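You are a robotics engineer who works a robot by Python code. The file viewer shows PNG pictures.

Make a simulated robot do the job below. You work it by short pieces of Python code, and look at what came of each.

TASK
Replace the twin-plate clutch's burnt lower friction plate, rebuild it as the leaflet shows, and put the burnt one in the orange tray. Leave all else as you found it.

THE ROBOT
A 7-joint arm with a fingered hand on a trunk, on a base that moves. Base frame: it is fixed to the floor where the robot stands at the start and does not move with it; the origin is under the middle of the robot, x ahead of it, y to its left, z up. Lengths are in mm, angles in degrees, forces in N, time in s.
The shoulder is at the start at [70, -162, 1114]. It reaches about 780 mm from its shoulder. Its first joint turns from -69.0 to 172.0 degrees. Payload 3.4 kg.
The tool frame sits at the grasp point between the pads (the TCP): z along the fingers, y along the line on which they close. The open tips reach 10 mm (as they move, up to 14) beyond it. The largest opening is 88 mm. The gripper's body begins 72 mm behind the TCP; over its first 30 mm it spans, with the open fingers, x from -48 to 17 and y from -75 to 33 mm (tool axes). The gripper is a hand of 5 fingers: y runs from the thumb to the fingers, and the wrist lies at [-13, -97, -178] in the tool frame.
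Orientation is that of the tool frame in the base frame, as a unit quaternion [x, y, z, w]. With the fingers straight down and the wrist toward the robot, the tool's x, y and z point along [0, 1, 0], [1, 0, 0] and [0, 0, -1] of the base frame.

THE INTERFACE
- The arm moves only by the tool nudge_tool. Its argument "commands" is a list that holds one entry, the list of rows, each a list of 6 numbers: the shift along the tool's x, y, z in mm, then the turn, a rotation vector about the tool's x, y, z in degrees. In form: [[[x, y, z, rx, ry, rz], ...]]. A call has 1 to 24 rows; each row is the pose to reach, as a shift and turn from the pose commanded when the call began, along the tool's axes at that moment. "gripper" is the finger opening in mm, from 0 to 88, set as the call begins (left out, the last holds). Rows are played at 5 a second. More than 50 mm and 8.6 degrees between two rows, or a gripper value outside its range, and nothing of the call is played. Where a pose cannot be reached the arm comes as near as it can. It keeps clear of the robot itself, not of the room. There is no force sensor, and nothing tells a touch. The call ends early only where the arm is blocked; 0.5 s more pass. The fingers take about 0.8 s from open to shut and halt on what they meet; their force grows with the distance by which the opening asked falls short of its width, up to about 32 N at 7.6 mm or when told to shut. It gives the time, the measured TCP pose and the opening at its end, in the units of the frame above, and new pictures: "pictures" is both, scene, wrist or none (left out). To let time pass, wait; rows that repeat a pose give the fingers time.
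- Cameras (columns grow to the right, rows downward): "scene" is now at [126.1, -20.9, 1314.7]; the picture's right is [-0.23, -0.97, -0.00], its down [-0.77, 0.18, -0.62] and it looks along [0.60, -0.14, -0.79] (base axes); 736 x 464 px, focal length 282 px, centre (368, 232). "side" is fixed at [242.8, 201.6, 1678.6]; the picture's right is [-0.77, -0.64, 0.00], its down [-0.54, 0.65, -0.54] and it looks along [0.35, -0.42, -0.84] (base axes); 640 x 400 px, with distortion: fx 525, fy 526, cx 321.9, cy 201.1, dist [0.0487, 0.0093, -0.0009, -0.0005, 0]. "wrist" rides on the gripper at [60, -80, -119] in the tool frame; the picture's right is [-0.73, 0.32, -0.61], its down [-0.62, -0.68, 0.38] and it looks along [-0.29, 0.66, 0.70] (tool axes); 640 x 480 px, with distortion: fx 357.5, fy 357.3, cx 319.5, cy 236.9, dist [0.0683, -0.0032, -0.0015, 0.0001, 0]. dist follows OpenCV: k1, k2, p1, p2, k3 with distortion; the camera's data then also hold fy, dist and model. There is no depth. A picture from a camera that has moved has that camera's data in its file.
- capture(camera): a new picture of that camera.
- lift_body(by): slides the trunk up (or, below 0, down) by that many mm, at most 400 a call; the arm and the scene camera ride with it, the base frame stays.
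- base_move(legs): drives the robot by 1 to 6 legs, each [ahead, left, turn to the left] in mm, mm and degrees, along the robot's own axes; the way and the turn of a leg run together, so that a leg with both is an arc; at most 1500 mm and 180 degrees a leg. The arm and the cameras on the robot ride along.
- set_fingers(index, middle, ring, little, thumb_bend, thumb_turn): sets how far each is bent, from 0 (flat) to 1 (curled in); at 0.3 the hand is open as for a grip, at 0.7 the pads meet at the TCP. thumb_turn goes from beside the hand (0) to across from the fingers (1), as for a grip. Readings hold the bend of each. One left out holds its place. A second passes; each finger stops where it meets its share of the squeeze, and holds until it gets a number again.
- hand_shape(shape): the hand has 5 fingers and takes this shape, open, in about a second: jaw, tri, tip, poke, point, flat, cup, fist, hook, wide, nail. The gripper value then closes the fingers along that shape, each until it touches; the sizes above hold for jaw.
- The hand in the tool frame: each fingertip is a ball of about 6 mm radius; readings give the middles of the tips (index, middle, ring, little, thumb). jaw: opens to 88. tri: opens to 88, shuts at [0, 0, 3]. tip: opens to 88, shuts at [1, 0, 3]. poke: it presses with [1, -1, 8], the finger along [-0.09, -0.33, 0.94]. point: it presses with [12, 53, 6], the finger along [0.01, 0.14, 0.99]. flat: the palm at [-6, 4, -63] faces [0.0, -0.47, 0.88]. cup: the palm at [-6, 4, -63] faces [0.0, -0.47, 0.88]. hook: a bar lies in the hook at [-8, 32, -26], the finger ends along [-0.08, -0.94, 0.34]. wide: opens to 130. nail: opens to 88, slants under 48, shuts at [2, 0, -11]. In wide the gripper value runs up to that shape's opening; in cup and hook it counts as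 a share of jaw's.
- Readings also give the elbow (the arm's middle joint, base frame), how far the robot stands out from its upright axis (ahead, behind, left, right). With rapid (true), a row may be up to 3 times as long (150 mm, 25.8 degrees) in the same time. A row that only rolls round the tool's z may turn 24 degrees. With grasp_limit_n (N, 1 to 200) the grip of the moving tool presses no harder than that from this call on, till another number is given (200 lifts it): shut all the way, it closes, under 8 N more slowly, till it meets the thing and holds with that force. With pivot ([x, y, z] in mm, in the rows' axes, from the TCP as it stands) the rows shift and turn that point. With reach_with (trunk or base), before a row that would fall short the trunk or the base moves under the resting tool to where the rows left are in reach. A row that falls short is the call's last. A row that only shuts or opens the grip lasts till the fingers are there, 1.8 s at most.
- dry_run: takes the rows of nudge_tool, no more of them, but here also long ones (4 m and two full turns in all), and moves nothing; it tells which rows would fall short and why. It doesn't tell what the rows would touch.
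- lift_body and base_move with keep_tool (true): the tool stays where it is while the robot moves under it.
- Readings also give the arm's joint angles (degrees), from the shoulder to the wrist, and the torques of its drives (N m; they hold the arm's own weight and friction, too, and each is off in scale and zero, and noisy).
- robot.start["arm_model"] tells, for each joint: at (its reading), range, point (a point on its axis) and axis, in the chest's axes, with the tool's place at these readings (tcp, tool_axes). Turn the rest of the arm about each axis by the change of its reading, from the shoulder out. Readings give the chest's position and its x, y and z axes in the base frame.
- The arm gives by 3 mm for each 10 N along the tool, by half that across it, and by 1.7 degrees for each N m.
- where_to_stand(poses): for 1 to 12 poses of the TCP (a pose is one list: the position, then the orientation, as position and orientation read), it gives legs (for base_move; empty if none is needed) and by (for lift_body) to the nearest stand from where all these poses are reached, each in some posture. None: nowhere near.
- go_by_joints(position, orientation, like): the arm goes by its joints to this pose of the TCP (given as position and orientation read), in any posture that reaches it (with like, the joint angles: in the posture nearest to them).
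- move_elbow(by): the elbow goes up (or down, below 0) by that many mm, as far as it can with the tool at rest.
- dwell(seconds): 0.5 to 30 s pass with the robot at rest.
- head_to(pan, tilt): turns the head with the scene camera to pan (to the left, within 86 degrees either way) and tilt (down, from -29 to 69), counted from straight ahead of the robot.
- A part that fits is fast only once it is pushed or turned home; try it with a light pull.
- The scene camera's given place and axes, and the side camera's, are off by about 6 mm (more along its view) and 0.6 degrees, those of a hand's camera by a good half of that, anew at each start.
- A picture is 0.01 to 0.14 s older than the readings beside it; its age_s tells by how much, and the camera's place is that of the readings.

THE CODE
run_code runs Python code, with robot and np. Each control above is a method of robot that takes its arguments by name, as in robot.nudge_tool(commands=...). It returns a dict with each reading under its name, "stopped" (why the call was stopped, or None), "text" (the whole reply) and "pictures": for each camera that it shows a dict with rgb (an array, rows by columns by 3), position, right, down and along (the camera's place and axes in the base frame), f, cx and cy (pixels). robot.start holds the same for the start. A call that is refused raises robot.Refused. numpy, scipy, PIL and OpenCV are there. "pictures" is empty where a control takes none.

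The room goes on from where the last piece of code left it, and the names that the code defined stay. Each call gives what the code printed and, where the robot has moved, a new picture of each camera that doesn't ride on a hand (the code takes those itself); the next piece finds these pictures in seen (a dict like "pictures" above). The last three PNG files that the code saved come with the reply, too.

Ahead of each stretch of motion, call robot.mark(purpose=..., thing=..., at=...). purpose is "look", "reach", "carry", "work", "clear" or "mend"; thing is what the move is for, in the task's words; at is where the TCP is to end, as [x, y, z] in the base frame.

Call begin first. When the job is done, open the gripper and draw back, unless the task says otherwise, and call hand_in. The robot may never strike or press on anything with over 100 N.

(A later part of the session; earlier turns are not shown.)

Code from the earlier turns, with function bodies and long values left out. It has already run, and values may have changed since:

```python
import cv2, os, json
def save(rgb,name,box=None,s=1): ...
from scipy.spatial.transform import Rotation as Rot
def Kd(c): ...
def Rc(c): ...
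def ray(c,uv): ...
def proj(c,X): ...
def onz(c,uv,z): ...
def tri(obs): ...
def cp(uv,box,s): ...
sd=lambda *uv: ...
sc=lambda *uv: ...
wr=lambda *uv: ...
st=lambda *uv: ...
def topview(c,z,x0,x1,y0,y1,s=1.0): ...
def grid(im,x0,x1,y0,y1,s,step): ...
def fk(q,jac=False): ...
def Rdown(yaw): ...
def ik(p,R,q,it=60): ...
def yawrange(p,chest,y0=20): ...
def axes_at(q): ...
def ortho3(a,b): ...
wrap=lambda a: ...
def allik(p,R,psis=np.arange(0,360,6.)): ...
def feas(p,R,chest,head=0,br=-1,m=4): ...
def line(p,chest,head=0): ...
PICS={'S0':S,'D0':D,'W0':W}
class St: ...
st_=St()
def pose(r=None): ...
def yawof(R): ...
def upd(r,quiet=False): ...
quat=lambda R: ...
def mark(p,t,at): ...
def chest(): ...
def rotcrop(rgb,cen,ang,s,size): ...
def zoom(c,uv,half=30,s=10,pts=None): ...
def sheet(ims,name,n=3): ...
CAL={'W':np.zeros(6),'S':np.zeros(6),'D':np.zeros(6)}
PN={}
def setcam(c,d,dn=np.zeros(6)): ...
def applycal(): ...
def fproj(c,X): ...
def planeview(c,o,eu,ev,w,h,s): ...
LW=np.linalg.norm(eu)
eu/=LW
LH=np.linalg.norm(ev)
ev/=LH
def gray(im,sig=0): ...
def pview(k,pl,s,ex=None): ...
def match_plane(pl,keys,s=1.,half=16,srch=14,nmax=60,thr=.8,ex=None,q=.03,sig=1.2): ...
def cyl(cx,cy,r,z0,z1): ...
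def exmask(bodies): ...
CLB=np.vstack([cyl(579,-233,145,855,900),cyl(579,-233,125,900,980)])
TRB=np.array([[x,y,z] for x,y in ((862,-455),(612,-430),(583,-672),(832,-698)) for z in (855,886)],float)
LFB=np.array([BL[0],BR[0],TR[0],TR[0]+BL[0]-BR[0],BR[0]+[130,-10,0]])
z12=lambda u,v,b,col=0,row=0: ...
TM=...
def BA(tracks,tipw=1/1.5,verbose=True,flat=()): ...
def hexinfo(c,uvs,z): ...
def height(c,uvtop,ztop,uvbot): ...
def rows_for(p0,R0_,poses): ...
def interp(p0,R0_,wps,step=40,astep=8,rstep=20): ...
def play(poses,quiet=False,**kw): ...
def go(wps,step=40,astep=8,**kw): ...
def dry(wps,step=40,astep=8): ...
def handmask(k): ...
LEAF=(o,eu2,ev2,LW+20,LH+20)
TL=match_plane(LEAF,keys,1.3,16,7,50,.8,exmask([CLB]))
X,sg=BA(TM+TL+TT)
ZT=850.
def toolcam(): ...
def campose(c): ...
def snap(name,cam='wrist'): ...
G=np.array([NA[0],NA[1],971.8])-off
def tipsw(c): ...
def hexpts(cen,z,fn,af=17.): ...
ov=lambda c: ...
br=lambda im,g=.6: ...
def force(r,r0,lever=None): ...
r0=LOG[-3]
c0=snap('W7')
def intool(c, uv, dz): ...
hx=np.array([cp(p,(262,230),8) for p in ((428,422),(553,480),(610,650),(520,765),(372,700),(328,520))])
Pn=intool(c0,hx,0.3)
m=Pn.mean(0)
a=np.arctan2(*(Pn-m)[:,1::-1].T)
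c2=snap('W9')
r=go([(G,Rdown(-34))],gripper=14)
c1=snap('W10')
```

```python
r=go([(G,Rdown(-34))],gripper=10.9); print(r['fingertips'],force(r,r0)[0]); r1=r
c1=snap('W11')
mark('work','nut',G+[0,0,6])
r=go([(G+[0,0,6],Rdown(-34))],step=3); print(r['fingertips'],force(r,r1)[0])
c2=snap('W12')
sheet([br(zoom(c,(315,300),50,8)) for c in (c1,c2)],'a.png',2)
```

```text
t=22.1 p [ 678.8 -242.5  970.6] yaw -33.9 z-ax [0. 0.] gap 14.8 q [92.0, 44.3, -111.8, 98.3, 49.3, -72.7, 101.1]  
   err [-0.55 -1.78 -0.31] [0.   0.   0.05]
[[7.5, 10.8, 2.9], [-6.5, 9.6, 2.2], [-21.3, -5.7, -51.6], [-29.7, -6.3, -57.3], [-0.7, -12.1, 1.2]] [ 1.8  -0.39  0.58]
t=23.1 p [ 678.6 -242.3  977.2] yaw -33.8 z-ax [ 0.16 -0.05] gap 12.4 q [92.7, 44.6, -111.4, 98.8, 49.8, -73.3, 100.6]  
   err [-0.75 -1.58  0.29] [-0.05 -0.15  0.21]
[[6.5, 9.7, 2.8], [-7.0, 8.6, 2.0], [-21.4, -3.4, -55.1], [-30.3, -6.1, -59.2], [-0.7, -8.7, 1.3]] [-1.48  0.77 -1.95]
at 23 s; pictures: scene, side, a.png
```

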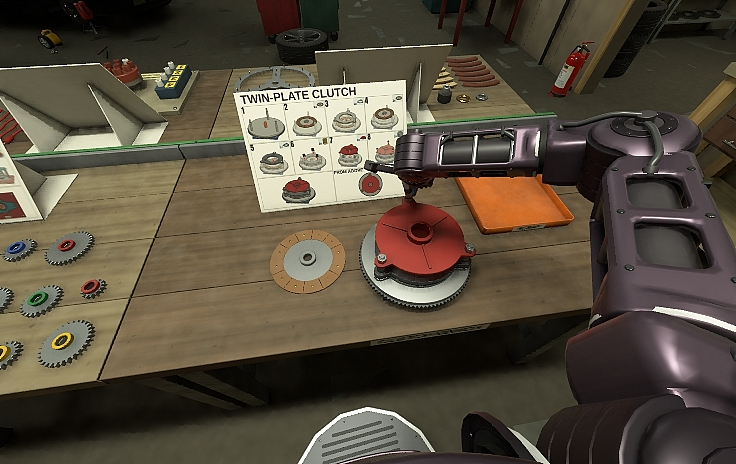

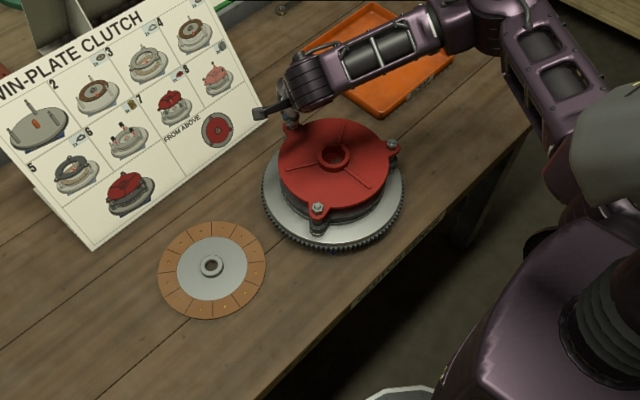

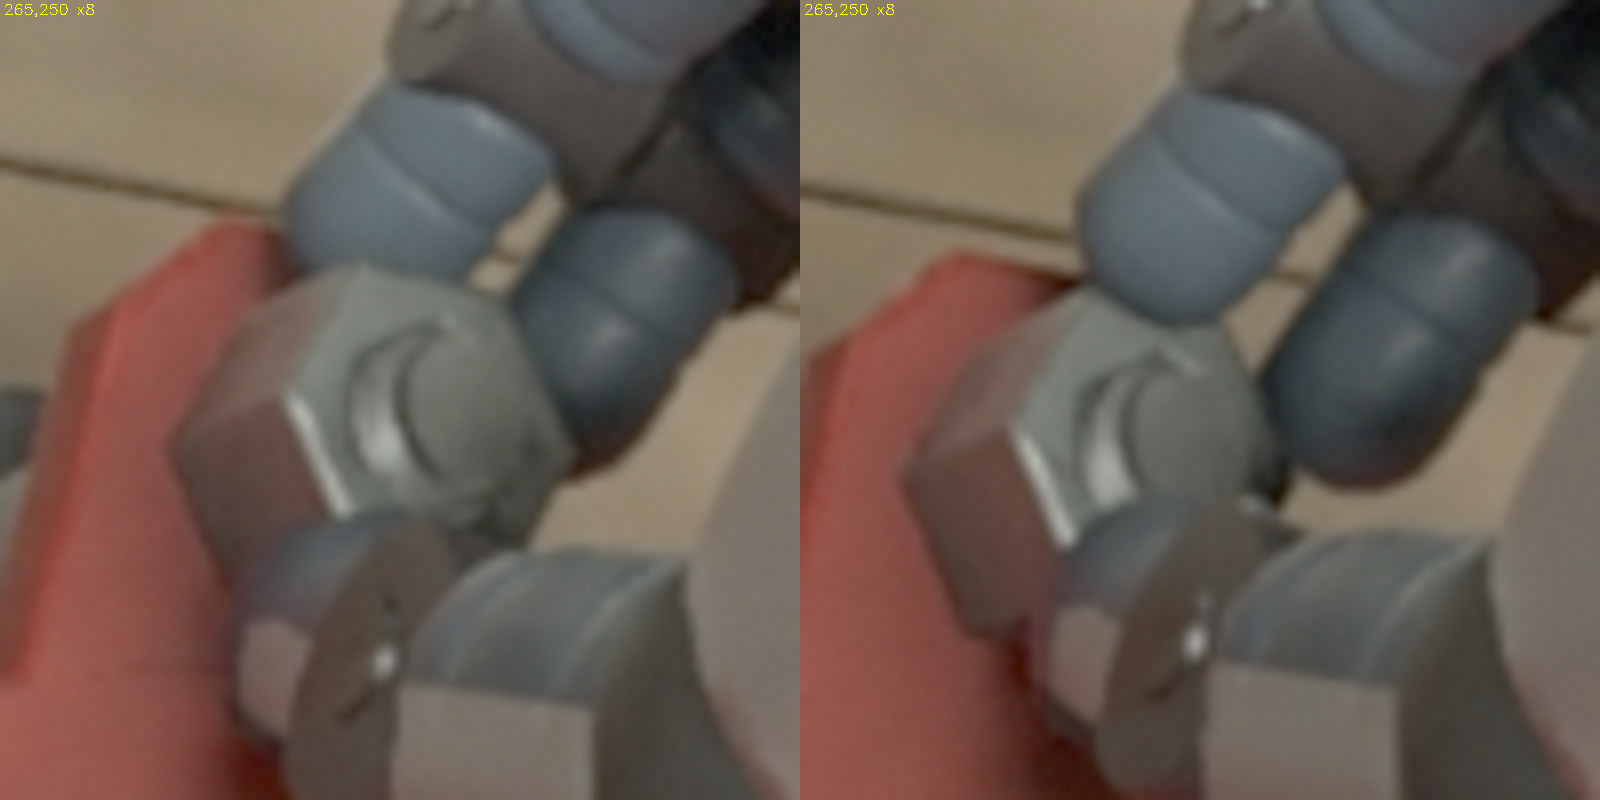

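```python
c=PICS['W10']; hx=np.array([cp((u-800,v),(265,250),8) for u,v in ((1140,258),(1290,288),(1362,432),(1078,400))])
print(intool(c,hx,0.))
G2=G+[0.6,0.6,-0.5]
mark('reach','nut',G2)
r=go([(G2+[0,0,6],Rdown(-34))],gripper=26)
r=go([(G2,Rdown(-34))]); print(r['fingertips']); r1=r
c0=snap('W13')
r=go([(G2,Rdown(-34))],gripper=11); print(r['fingertips'],force(r,r1)[0])
c1=snap('W14')
mark('work','nut',G2)
r=go([(G2,Rdown(26))],astep=15); print(r['fingertips'])
c2=snap('W15')
sheet([br(zoom(c,(315,300),45,6)) for c in (c0,c1,c2)],'a.png',3)
```

```text
[[ 9.37  5.39  0.  ]
 [ 0.08 10.34  0.  ]
 [-7.67  5.67  0.  ]
 [ 9.19 -4.26  0.  ]]
t=24.7 p [ 679.4 -241.8  976.4] yaw -33.8 z-ax [0. 0.] gap 25.8 q [92.5, 44.4, -111.4, 98.8, 49.8, -73.5, 100.9]  
   err [-0.55 -1.68 -0.01] [0.   0.   0.21]
t=25.2 p [ 678.7 -239.7  970.9] yaw -33.8 z-ax [0. 0.] gap 25.7 q [91.8, 44.1, -111.4, 98.4, 49.2, -73.1, 101.2]  
   err [-1.25  0.42  0.49] [0.   0.   0.21]
[[7.3, 18.4, 3.1], [-7.5, 17.7, 2.8], [-21.2, -5.6, -47.4], [-29.7, -6.0, -51.3], [-0.2, -20.4, 3.0]]
t=26.6 p [ 678.8 -240.3  971. ] yaw -33.8 z-ax [-0.05  0.1 ] gap 16.1 q [91.7, 44.2, -111.4, 98.4, 49.2, -72.9, 101.2]  
   err [-1.15 -0.18  0.59] [0.1  0.05 0.21]
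[[7.1, 12.3, 3.0], [-7.1, 11.8, 2.8], [-21.2, -5.6, -51.2], [-29.8, -5.5, -54.9], [0.1, -12.9, 2.1]] [-1.02 -2.39  2.29]
t=28.0 p [ 679.8 -242.   970.3] yaw 26.0 z-ax [-0.19  0.12] gap 15.3 q [99.0, 52.8, -122.1, 92.2, 81.8, -29.3, 20.2]  
   err [-0.15 -1.88 -0.11] [ 0.12  0.19 -0.01]
[[6.2, 13.2, 2.8], [-7.0, 10.0, 2.0], [-20.7, -3.6, -55.2], [-30.7, -5.2, -59.0], [0.5, -12.8, 2.2]]
at 28 s; pictures: scene, side, a.png
```

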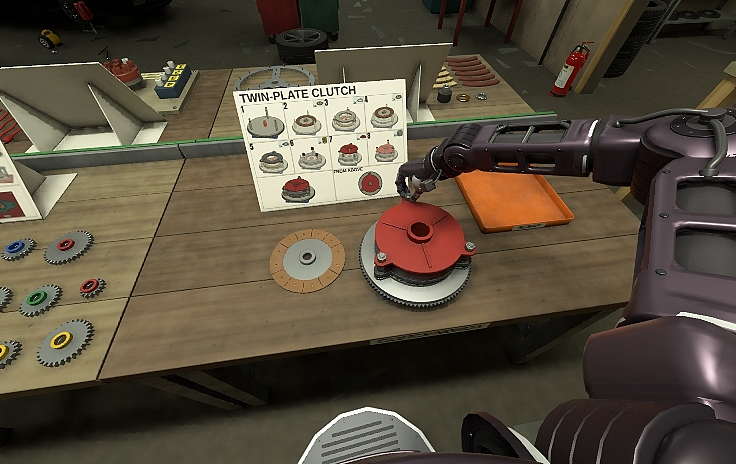

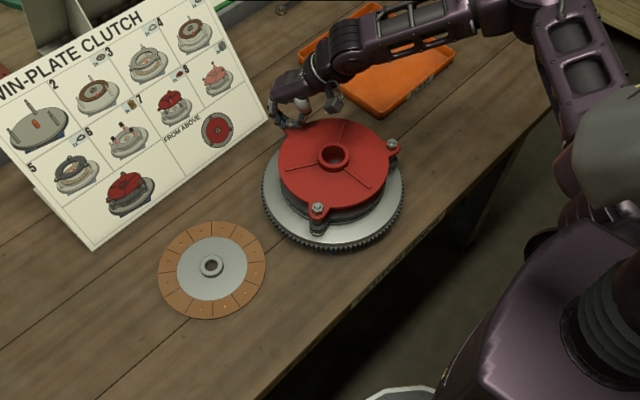

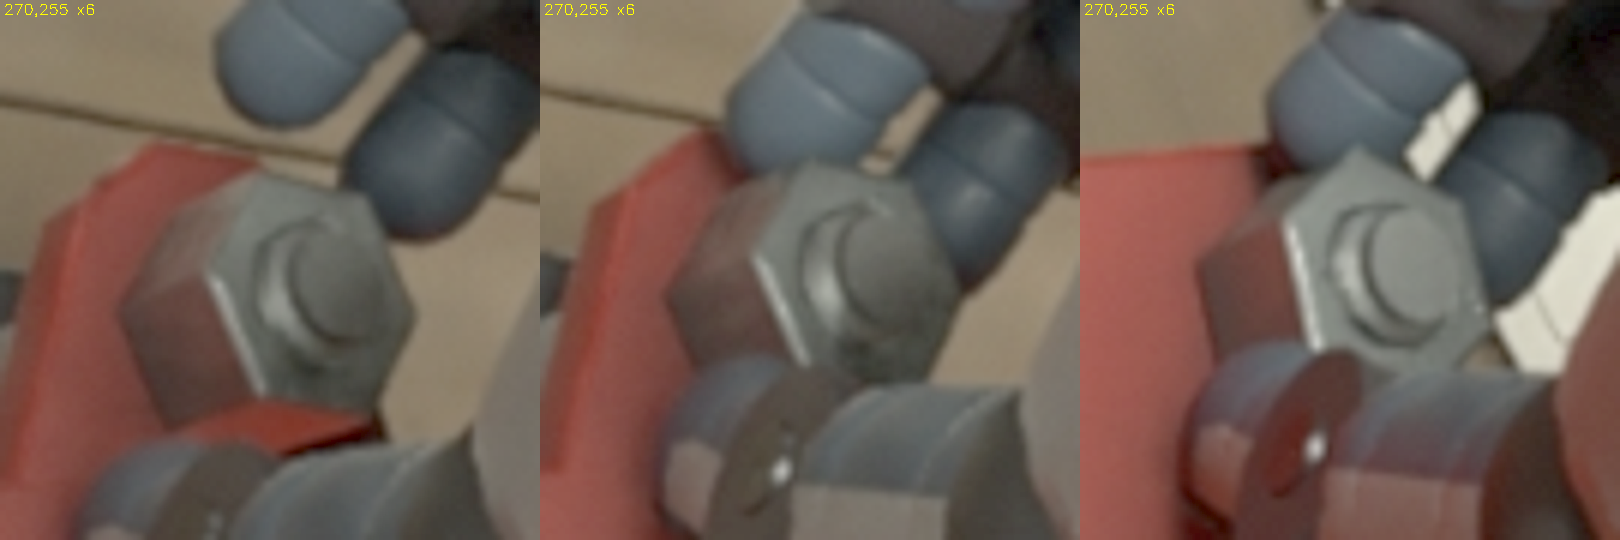

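```python
G3=G2+[0,0.6,0.7]
r=go([(G3,Rdown(86))],astep=15); print(r['fingertips'])
c3=snap('W16')
sheet([br(zoom(c,(321,298),32,8)) for c in (c1,c2,c3)],'a.png',3)
```

```text
t=29.4 p [ 679.5 -241.1  970.7] yaw 85.9 z-ax [0.24 0.22] gap 13.7 q [81.9, 42.5, -94.6, 55.9, 128.1, -69.8, -82.9]  
   err [-0.45 -1.58 -0.41] [ 0.22 -0.24 -0.13]
[[7.4, 12.5, 3.8], [-7.7, 10.4, 2.3], [-20.7, -3.6, -55.2], [-30.7, -5.2, -59.0], [-0.2, -12.7, 1.8]]
at 29 s; pictures: scene, side, a.png
```

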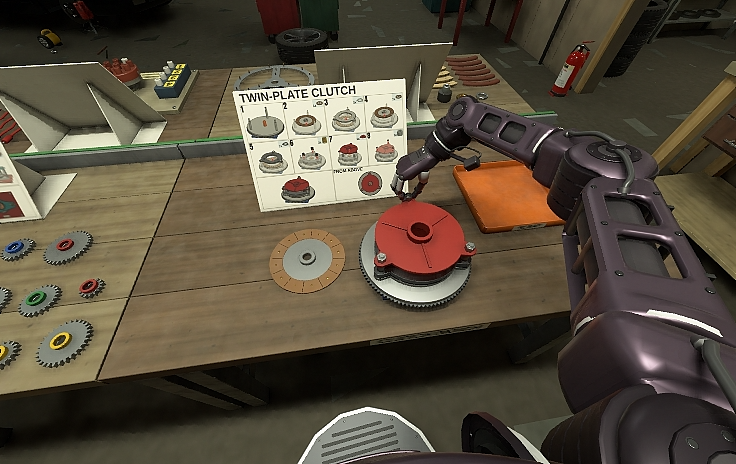

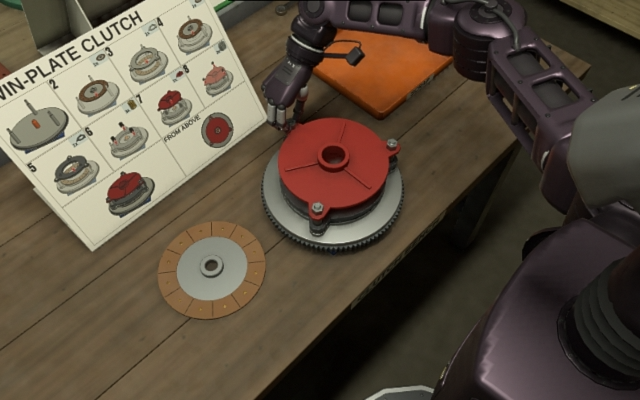

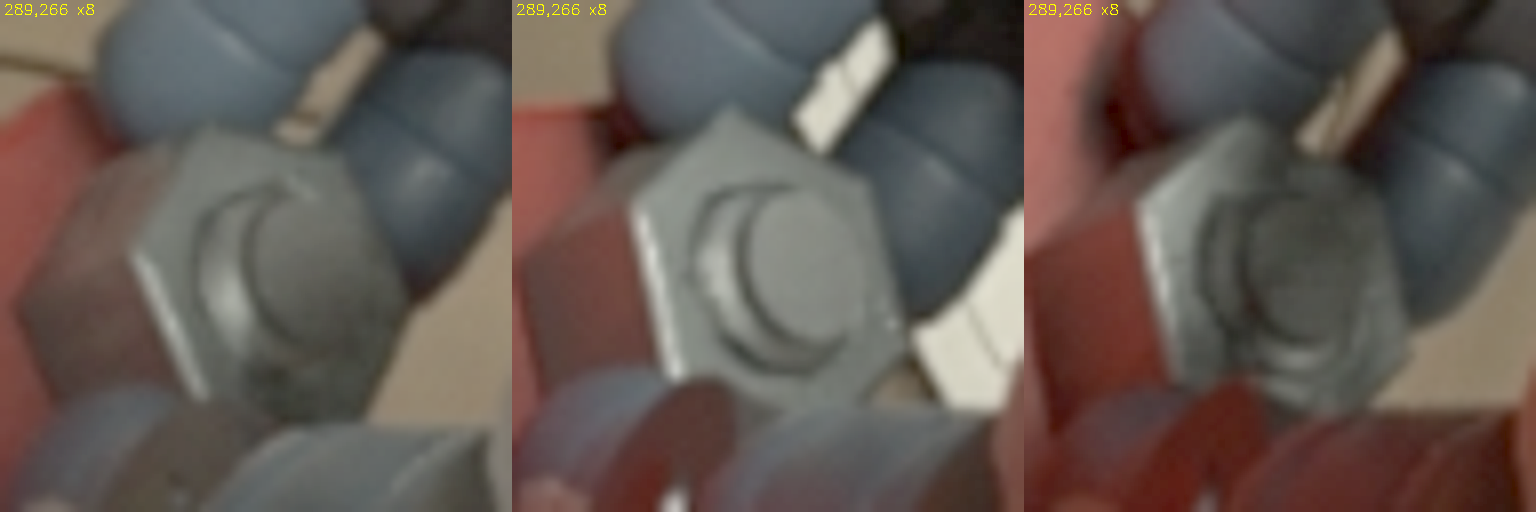

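```python
r1=st_.r
r=go([(G3+[0,0,3],Rdown(86))],step=1.5); print(r['fingertips'],force(r,r1)[0])
c4=snap('W17')
sheet([br(zoom(c,(318,298),40,10)) for c in (c3,c4)],'a.png',2)
```

```text
t=30.2 p [ 680.  -241.1  971.9] yaw 86.0 z-ax [-0.   -0.11] gap 13.4 q [82.0, 42.4, -94.5, 55.9, 128.0, -70.1, -82.6]  
   err [ 0.05 -1.58 -2.21] [-0.11  0.   -0.01]
[[7.4, 12.5, 3.8], [-6.5, 10.9, 2.4], [-20.7, -3.6, -55.2], [-30.7, -5.2, -59.0], [0.1, -13.3, 3.8]] [ 0.64 -0.06  3.48]
at 30 s; pictures: scene, side, a.png
```

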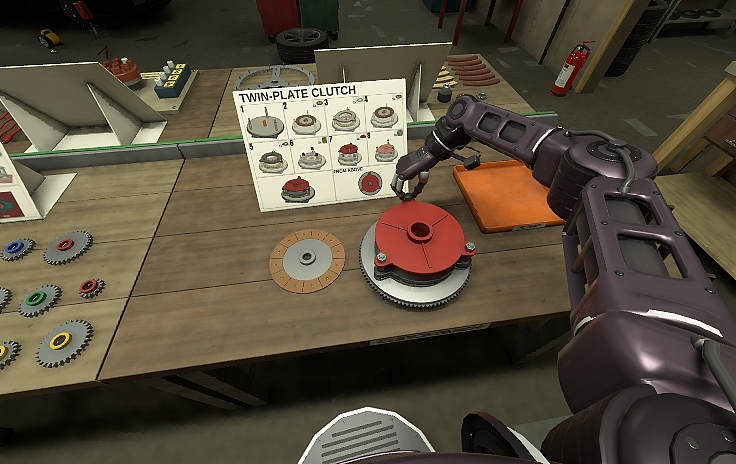

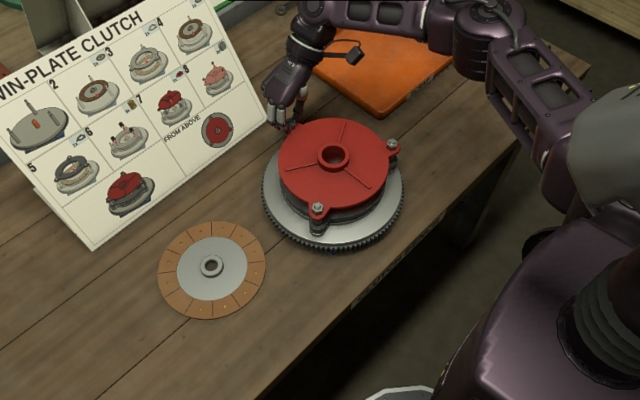

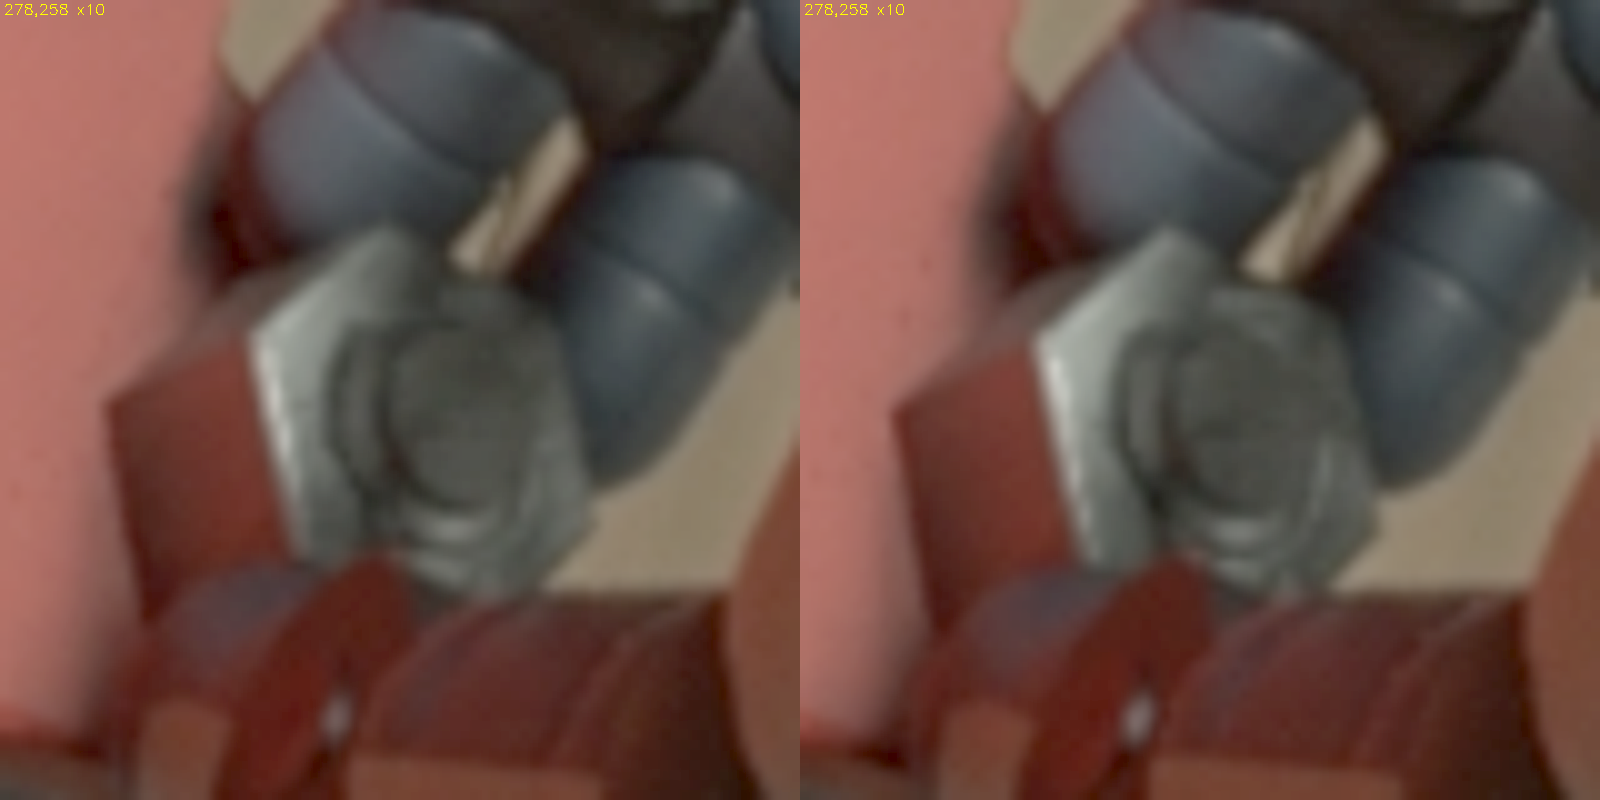

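```python
def toolplane(c,z,half=16,s=14,cen=(0,0)):
    tc=toolcam(); tc['rgb']=c['rgb']
    return planeview(tc,np.array([cen[0]+half,cen[1]+half,z]),np.array([-1.,0,0]),np.array([0,-1.,0]),2*half,2*half,s)[0]
def enh(im):
    g=gray(im); g=(g-np.percentile(g,2))/(np.percentile(g,98)-np.percentile(g,2)); return np.repeat(np.clip(g*255,0,255).astype('u1')[...,None],3,2)
ims=[]
for k in ('W4','W7','W13','W14','W15','W16'):
    im=enh(toolplane(PICS[k],0.,14,18)); cv2.putText(im,k,(5,20),0,.7,(255,255,0),2); ims.append(im)
sheet(ims,'a.png',3)
tc=toolcam(); print(tc['position'])
```

```text
[  63.28  -82.21 -120.79]
at 30 s; pictures: a.png
```

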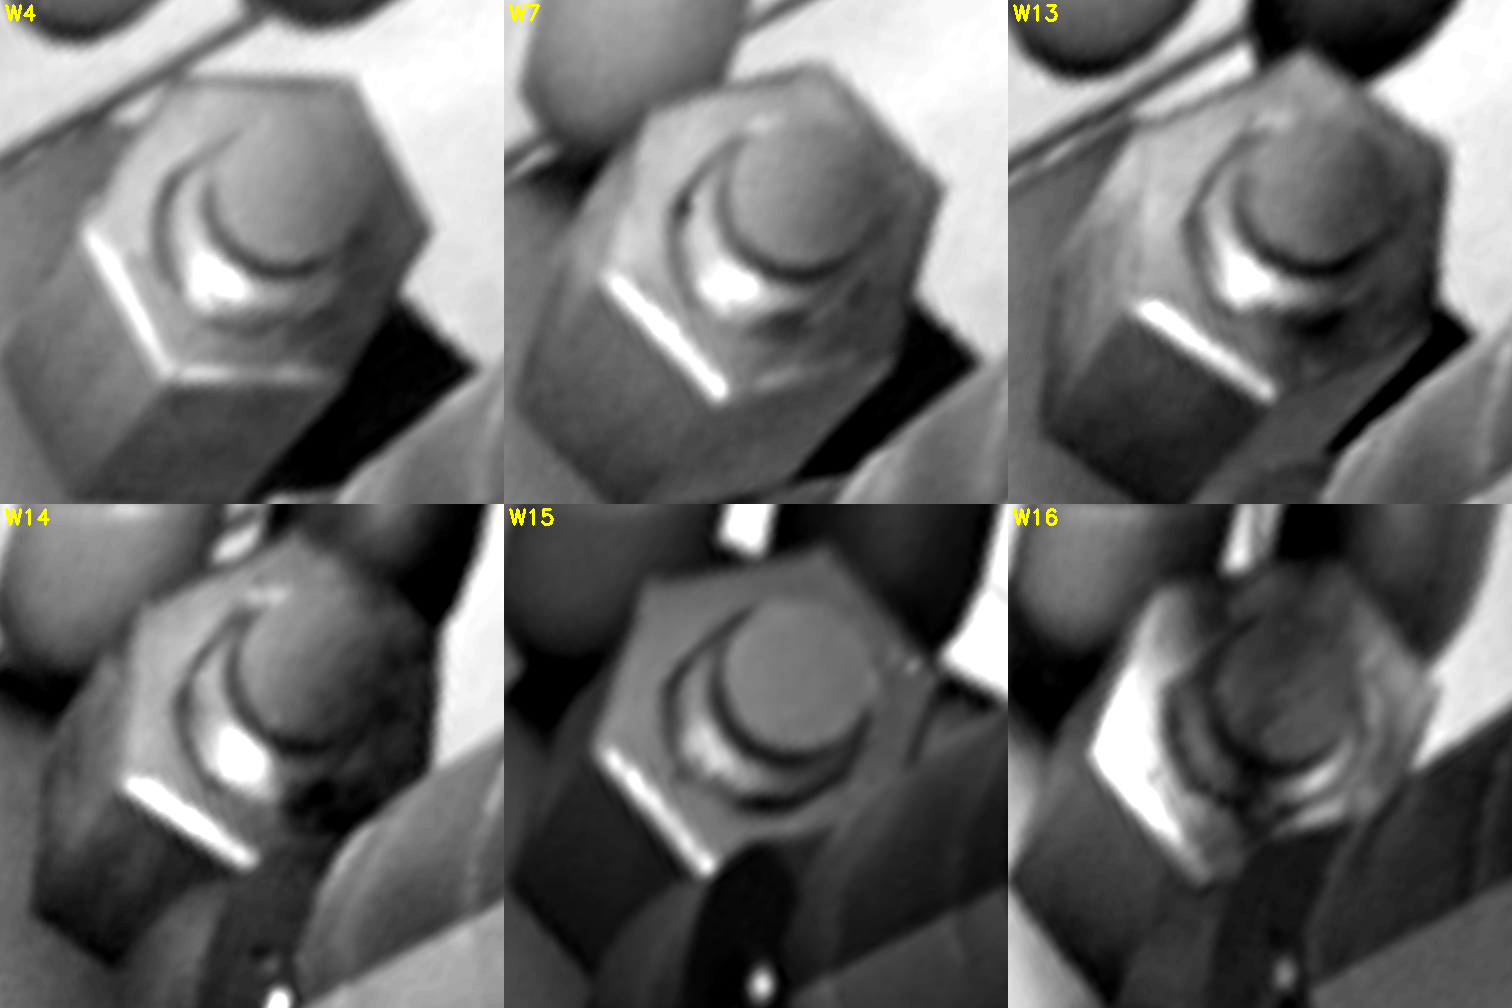

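```python
def yawpath(p,y0,y1,da=20,dz=0):
    n=max(1,int(np.ceil(abs(y1-y0)/da-1e-6))); return [(np.array(p)+[0,0,dz*i/n],Rdown(y0+(y1-y0)*i/n)) for i in range(1,n+1)]
def dryp(ps): return robot.dry_run(commands=[rows_for(*st_.cmd,ps)])['text']
print(dryp(yawpath(st_.cmd[0],86,126,10)))
print(dryp(yawpath(st_.cmd[0],86,-114,10)))
```

```text
would fall short: row 3, 4 (row 3: joint 5, 6 at its end (1 is at the shoulder); short by 1.0 mm and 10.0 degrees; no clear posture reaches the last pose from here; it does with the base 100.0 mm ahead and 0.0 to the left; it does with the tool turned by [-24.0, -18.0, 0.0] degrees about the base axes; with reach_with the robot looks for a place from which the rows are in reach)
fingertips at the last pose, as now bent (base frame): [[667.0, -234.0, 971.0], [679.0, -227.0, 972.0], [699.0, -230.0, 1029.0], [708.0, -225.0, 1033.0], [688.0, -250.0, 971.0]]
would fall short: row 18, 19, 20 (row 18: joint 5, 6 at its end (1 is at the shoulder); short by 2.0 mm and 160.0 degrees; another posture of the arm reaches the last pose; with reach_with the robot looks for a place from which the rows are in reach)
fingertips at the last pose, as now bent (base frame): [[682.0, -253.0, 971.0], [669.0, -247.0, 972.0], [662.0, -227.0, 1029.0], [654.0, -222.0, 1033.0], [685.0, -228.0, 971.0]]
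at 30 s; pictures: scene, side
```

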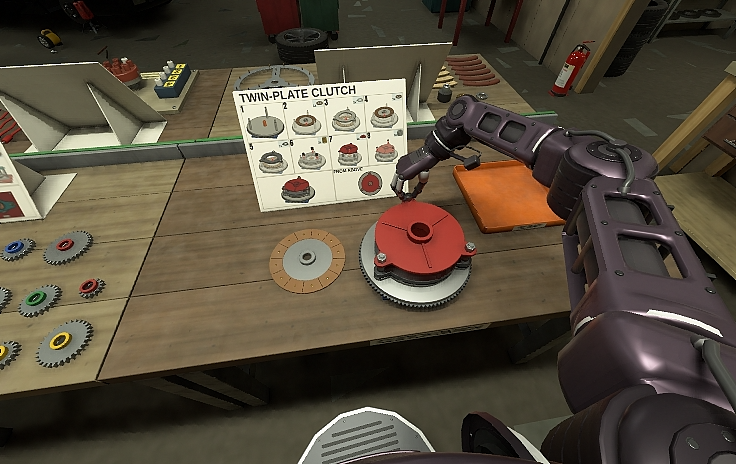

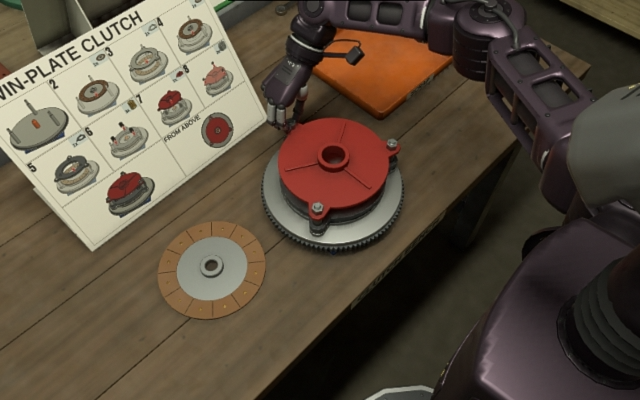

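```python
def rows_for(p0,R0_,poses):
    out=[];prev=np.zeros(3)
    for p,R in poses:
        rv=np.degrees(Rot.from_matrix(R0_.T@R).as_rotvec()); n=np.linalg.norm(rv)
        if n>90:
            alt=rv*(n-360)/n
            if np.linalg.norm(alt-prev)<np.linalg.norm(rv-prev): rv=alt
        prev=rv; out.append(np.r_[R0_.T@(p-p0),rv].round(3).tolist())
    return out
def cyaw(): return yawof(st_.cmd[1])
G4=G3+[0.3,0.6,0]
mark('work','nut',G4)
play([(G4,Rdown(86))],gripper=29,quiet=True)
r=play(yawpath(G4,86,-80,21)); c0=snap('W18')
r=play([(G4,Rdown(-80))],gripper=11); print(r['fingertips']); c1=snap('W19')
r=play(yawpath(G4,-80,100,18)); print(r['fingertips']); c2=snap('W20')
def rect(ks,name='a.png',z=0.,half=14,s=18):
    ims=[]
    for k in ks:
        im=br(toolplane(PICS[k],z,half,s)); cv2.putText(im,k,(5,20),0,.7,(255,255,0),2); n=im.shape[0]//2; cv2.drawMarker(im,(n,n),(0,255,0),0,14,1); ims.append(im)
    sheet(ims,name,3)
rect(['W18','W19','W20'])
```

```text
t=33.8 p [ 679.4 -238.   971.6] yaw -79.9 z-ax [ 0.01 -0.11] gap 30.6 q [102.5, 23.0, -133.1, 79.3, 81.7, -81.1, 136.7]  
   err [-0.85  0.92  0.49] [-0.11 -0.01  0.1 ]
t=35.9 p [ 679.8 -237.9  971.6] yaw -79.9 z-ax [ 0.01 -0.11] gap 13.8 q [102.5, 23.0, -133.1, 79.3, 81.7, -81.1, 136.7]  
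   err [-0.45  1.02  0.49] [-0.11 -0.01  0.1 ]
[[8.4, 10.5, 3.2], [-7.4, 14.4, 3.2], [-20.9, -5.0, -53.2], [-30.8, -5.3, -57.9], [0.4, -12.2, 1.8]]
t=38.6 p [ 680.4 -241.8  971.8] yaw 100.1 z-ax [-0.01  0.11] gap 11.5 q [84.4, 34.7, -102.5, 42.0, 136.3, -80.8, -101.0]  
   err [ 0.15 -2.88  0.69] [0.11 0.01 0.1 ]
[[6.5, 9.9, 2.7], [-6.5, 11.2, 2.5], [-21.6, -4.8, -53.9], [-30.8, -5.3, -57.9], [0.4, -10.8, 1.7]]
at 39 s; pictures: scene, side, a.png
```

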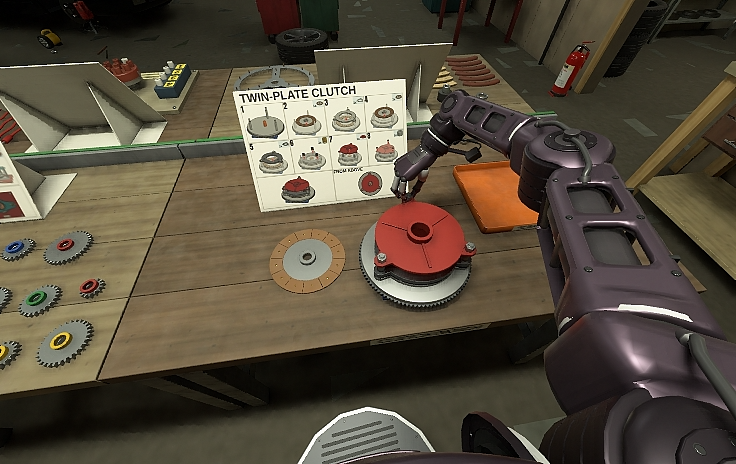

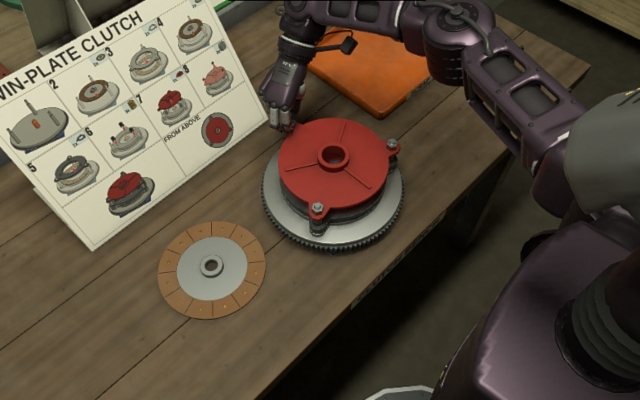

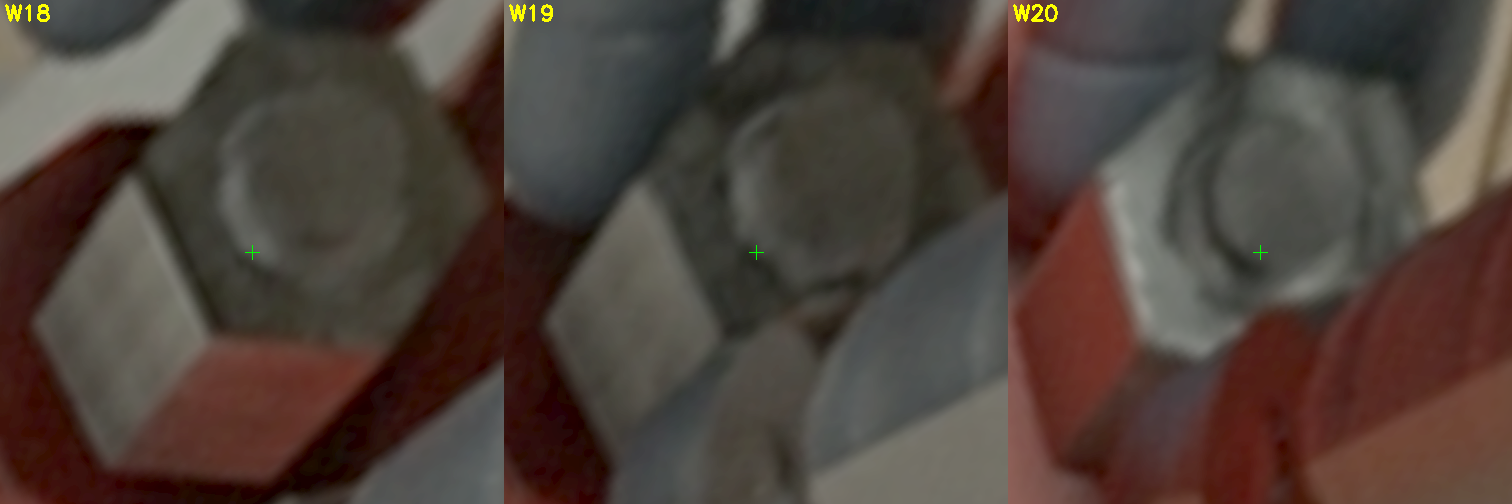

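```python
def fromrect(u,v,z=0.,half=14,s=18): # pixel in rect tile -> wrist pixel
    n=2*half*s; return fproj(toolcam(),np.array([[half-(u%n)/s,half-(v%n)/s,z]]))[0]
stud={'W4':fromrect(292,185),'W13':fromrect(1318,184),'W15':fromrect(798,675),'W16':fromrect(1292,684),'W18':fromrect(328,167),'W20':fromrect(1288,190),'W3':cp((371,300),(254,292),10),'W2':z12(300,212,(237,282))}
TAB=(np.array([1040,420,ZT]),np.array([0,-1.,0]),np.array([-1.,0,0]),1280,690)
keys=['W15','W16','W20','W18','W13','W4','W3','W2','W1','W0','D0','S0','S2']
Xl=X[len(TM):len(TM)+len(TL)]; g=np.ones(len(Xl),bool)
for _ in range(3):
    m=Xl[g].mean(0); n=np.linalg.svd(Xl[g]-m)[2][2]; g=abs((Xl-m)@n)<1.5
eu2=eu-n*(eu@n); eu2/=np.linalg.norm(eu2); ev2=ev-n*(ev@n)-eu2*(ev@eu2); ev2/=np.linalg.norm(ev2); o=LEAF[0]-n*((LEAF[0]-m)@n); LEAF=(o,eu2,ev2,LW+20,LH+20)
NPB=cyl(636,17,98,850,864)
TL=match_plane(LEAF,keys,1.3,16,7,30,.8,exmask([CLB])); TT=match_plane(TAB,keys,1.,14,6,30,.85,exmask([CLB,TRB,LFB]),q=.002,sig=1.5)
print(len(TL),len(TT),{k:(sum(k in t for t in TL),sum(k in t for t in TT)) for k in keys})
TM=TM[:5]+[stud]
X,sg=BA(TM+TL+TT); print(X[:6],sg[:6])
for k in keys:
    if k[0]=='W':
        c=PICS[k]; p,R=campose(c); print(k,'yaw %.0f'%yawof(R),p,'-read',p-c['tp'],'-cmd',p-c['cmd'][0] if 'cmd' in c else '',PN[k][3:])
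print(toolcam()['position'],np.median(X[len(TM)+len(TL):,2]))
sheet([PICS[k]['rgb'] for k in ('W15','W16','W20','W18')],'a.png',2)
```

```text
138 148 {'W15': (27, 6), 'W16': (9, 5), 'W20': (3, 12), 'W18': (2, 23), 'W13': (8, 44), 'W4': (9, 44), 'W3': (16, 39), 'W2': (59, 23), 'W1': (20, 55), 'W0': (1, 53), 'D0': (124, 92), 'S0': (130, 69), 'S2': (132, 92)}
it 7 cost 369.37377527638193 2342
{'D0': 0.06, 'S0': 0.06, 'S2': 0.08, 'W0': 0.14, 'W1': 0.13, 'W13': 0.11, 'W15': 0.05, 'W16': 0.04, 'W18': 0.06, 'W2': 0.04, 'W20': 0.06, 'W3': 0.1, 'W4': 0.1}
W [-2.75 -1.36 -4.09  0.2   0.18  0.28] +- [0.32 0.3  0.51 0.06 0.05 0.07]
S [ 3.17  1.94  3.61  0.09 -0.07  0.27] +- [0.93 0.84 1.   0.07 0.08 0.09]
D [ 1.62 -2.45  2.54  0.22 -0.05  0.21] +- [1.24 0.89 1.28 0.05 0.07 0.07]
tips [ 1.13 -0.89  0.09 -2.03 -0.18  0.65 -0.84  0.91 -0.52  0.68]
[[ 679.49 -241.15  971.59]
 [ 514.86 -318.67  971.5 ]
 [ 793.78 -292.2   854.93]
 [ 573.59 -231.93  974.97]
 [ 529.95 -137.83  971.12]
 [ 679.17 -241.24  975.47]] [[0.3  0.3  0.62]
 [0.48 0.36 0.8 ]
 [0.86 0.43 1.07]
 [0.6  0.38 0.74]
 [0.96 0.71 1.35]
 [0.24 0.25 0.54]]
W15 yaw 26 [ 678.75 -242.04  970.26] -read [-1.05 -0.04 -0.04] -cmd [-1.19 -1.92 -0.15] [-0.05 -0.04 -0.08]
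W16 yaw 86 [ 679.76 -242.14  970.94] -read [ 0.26 -1.04  0.24] -cmd [-0.19 -2.62 -0.18] [-0.01 -0.02 -0.01]
W20 yaw 100 [ 680.35 -240.84  970.47] -read [-0.05  0.96 -1.33] -cmd [ 0.1  -1.92 -0.64] [0.04 0.08 0.03]
W18 yaw -80 [ 680.72 -239.08  970.95] -read [ 1.32 -1.08 -0.65] -cmd [ 0.47 -0.16 -0.16] [ 0.05 -0.01  0.02]
W13 yaw -34 [ 678.97 -240.08  971.34] -read [ 0.27 -0.38  0.44] -cmd [-0.98  0.04  0.93] [ 0.02 -0.05  0.05]
W4 yaw -34 [ 678.4  -240.61  971.8 ] -read [-1.7  -0.21  0.3 ] -cmd [-0.95  0.11  0.89] [-0.02  0.04 -0.08]
W3 yaw -34 [ 681.93 -241.33  997.86] -read [-1.17 -0.03  0.76] -cmd  [ 0.07 -0.06  0.03]
W2 yaw 25 [ 639.52 -250.54 1074.09] -read [ 0.32 -0.44 -0.51] -cmd  [-0.05  0.04 -0.01]
W1 yaw 0 [ 440.99 -460.63 1251.54] -read [-0.21 -0.73  0.34] -cmd  [-0.02  0.04 -0.02]
W0 yaw 0 [ 326.28 -440.58 1124.41] -read [ 0.68 -0.58  0.91] -cmd  [-0.01 -0.01  0.08]
[  63.53  -82.25 -121.  ] 850.2742412874776
at 39 s; pictures: a.png
```

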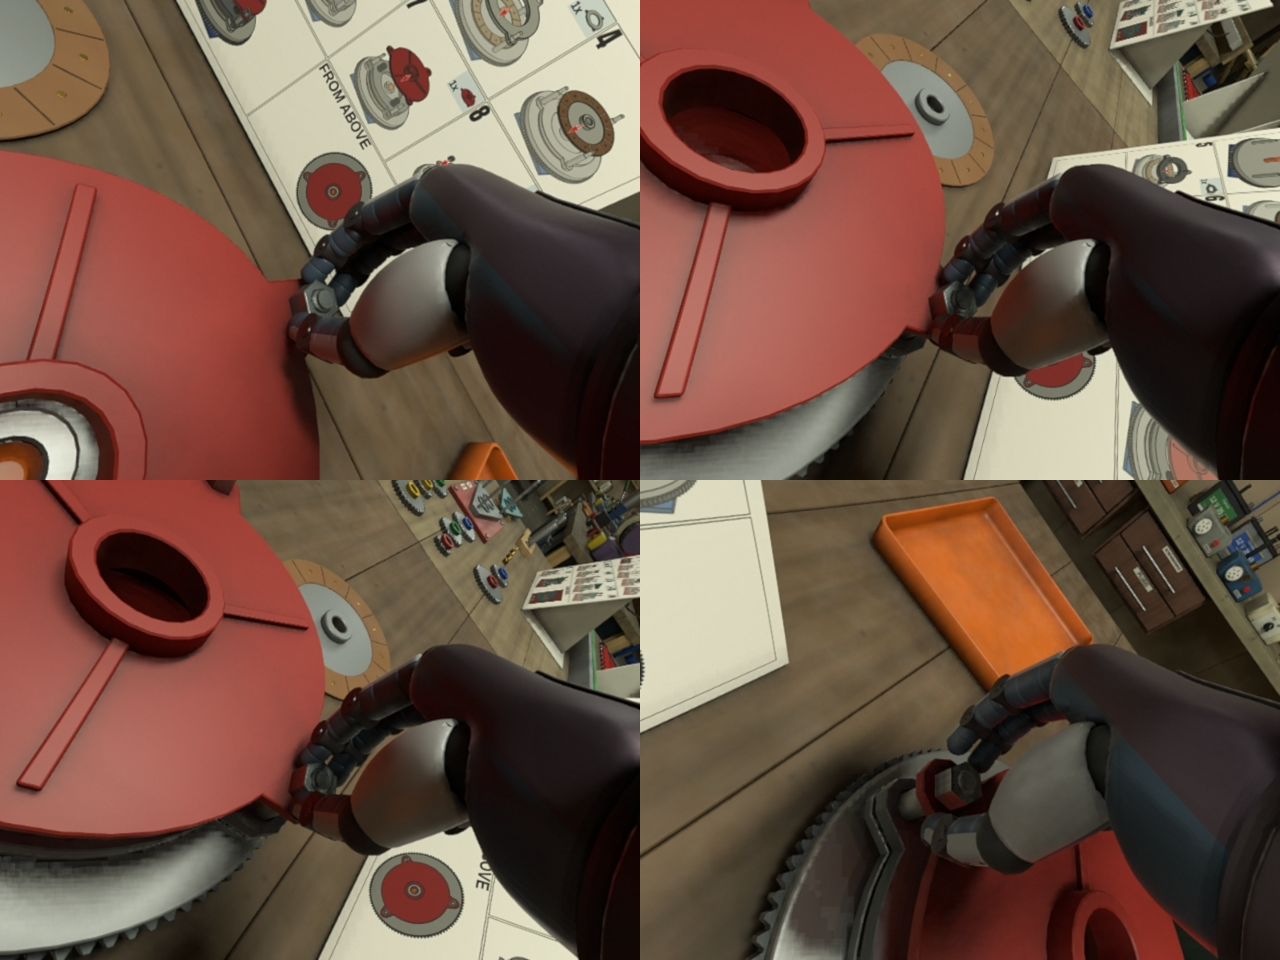

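```python
CAL0={k:v.copy() for k,v in CAL.items()}
SA=np.array([679.3,-241.2]); SB=X[1,:2].copy(); SC=X[4,:2].copy(); ZS=975.5
NW=[20]
def wsnap():
    NW[0]+=1; k='W%d'%NW[0]; snap(k); return k
def at(xy,z): return np.array([xy[0],xy[1],z],float)
def stroke(xy,z0,dz,y0,y1,grip=11,op=29,quiet=True):
    p=st_.cmd[0].copy(); y=cyaw() if abs(wrap(cyaw()-y1))>1 else y1
    play([(p,Rdown(y))],gripper=op,quiet=True)
    ps=yawpath(p,y,y0,21); t=at(xy,z0); ps=[(p+(t-p)*(i+1)/len(ps),R) for i,(_,R) in enumerate(ps)]
    if abs(y-y0)>1: play(ps,quiet=True)
    r=play([(t,Rdown(y0))],gripper=grip,quiet=True); g0=r['finger_gap']
    r=play(yawpath(t,y0,y1,18,dz),quiet=quiet); print('stroke z',z0,'gap',g0,r['finger_gap'],'err',pose()[0]-st_.cmd[0],'t',r['time'])
    return r
mark('work','nut',at(SA,975))
stroke(SA,972.5,2.5,-78,98); k1=wsnap()
stroke(SA,974,2.5,-78,98); k2=wsnap()
rect(['W20',k1,k2])
```

```text
stroke z 972.5 gap 12.6 12.6 err [-1.   0.4 -0.2] t 46.7
stroke z 974 gap 17.7 11.9 err [-0.3  1.9  0.4] t 54.6
at 55 s; pictures: scene, side, a.png
```

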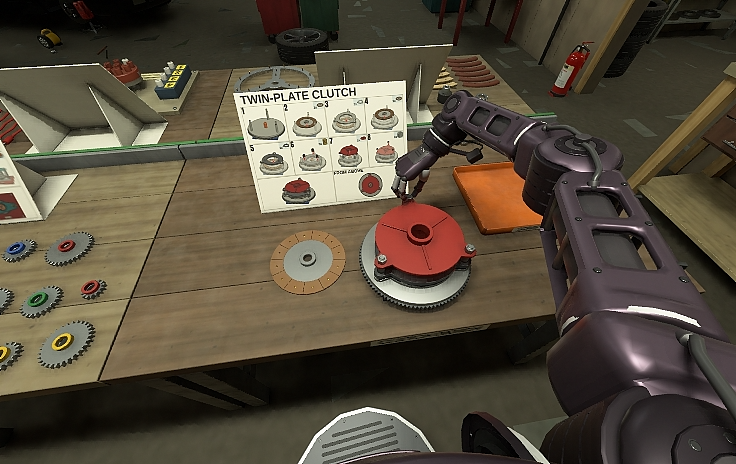

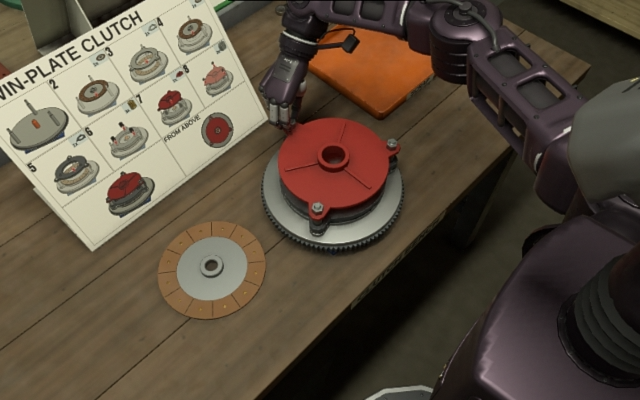

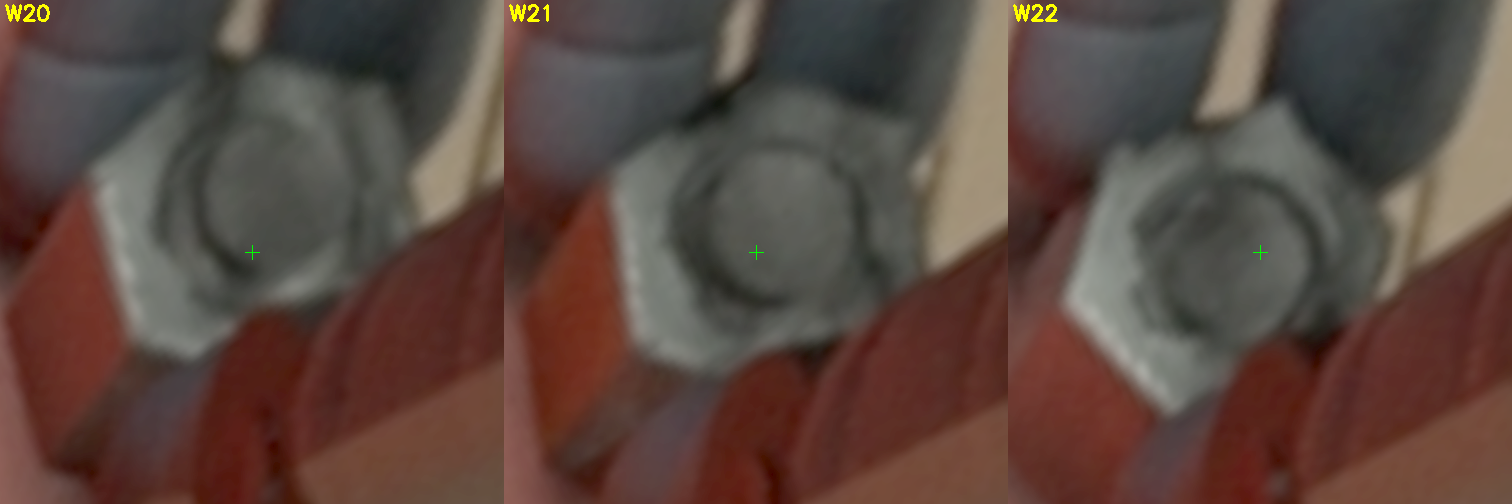

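```python
def stroke(xy,z0,dz,y0,y1,grip=11,op=29,quiet=True,pics=None,lim=None):
    p=st_.cmd[0].copy(); y=cyaw() if abs(wrap(cyaw()-y1))>1 else y1
    play([(p,Rdown(y))],gripper=op,quiet=True); rb=st_.r
    ps=yawpath(p,y,y0,21); t=at(xy,z0); ps=[(p+(t-p)*(i+1)/len(ps),R) for i,(_,R) in enumerate(ps)]
    if abs(y-y0)>1: play(ps,quiet=True)
    kw={} if lim is None else dict(grasp_limit_n=lim)
    r=play([(t,Rdown(y0))],gripper=grip,quiet=True,**kw); g0=r['finger_gap']
    if pics is not None: pics.append(wsnap())
    r=play(yawpath(t,y0,y1,18,dz),quiet=quiet); print('stroke z',z0,'gap',g0,r['finger_gap'],'err',pose()[0]-st_.cmd[0],'F',force(r,rb)[0],'t',r['time'])
    if pics is not None: pics.append(wsnap())
    return r
ks=[]
stroke(SA+[0,.5],974,2.,-78,98,pics=ks)
stroke(SA+[0,.5],975.2,2.,-78,98,pics=ks)
rect(['W22']+ks)
```

```text
stroke z 974 gap 15.1 15.2 err [-1.5  0.8 -0.6] F [-0.43  0.3   1.22] t 62.6
stroke z 975.2 gap 13.8 13.4 err [-1.7 -0.9 -1.2] F [3.23 1.72 0.77] t 70.4
at 70 s; pictures: scene, side, a.png
```

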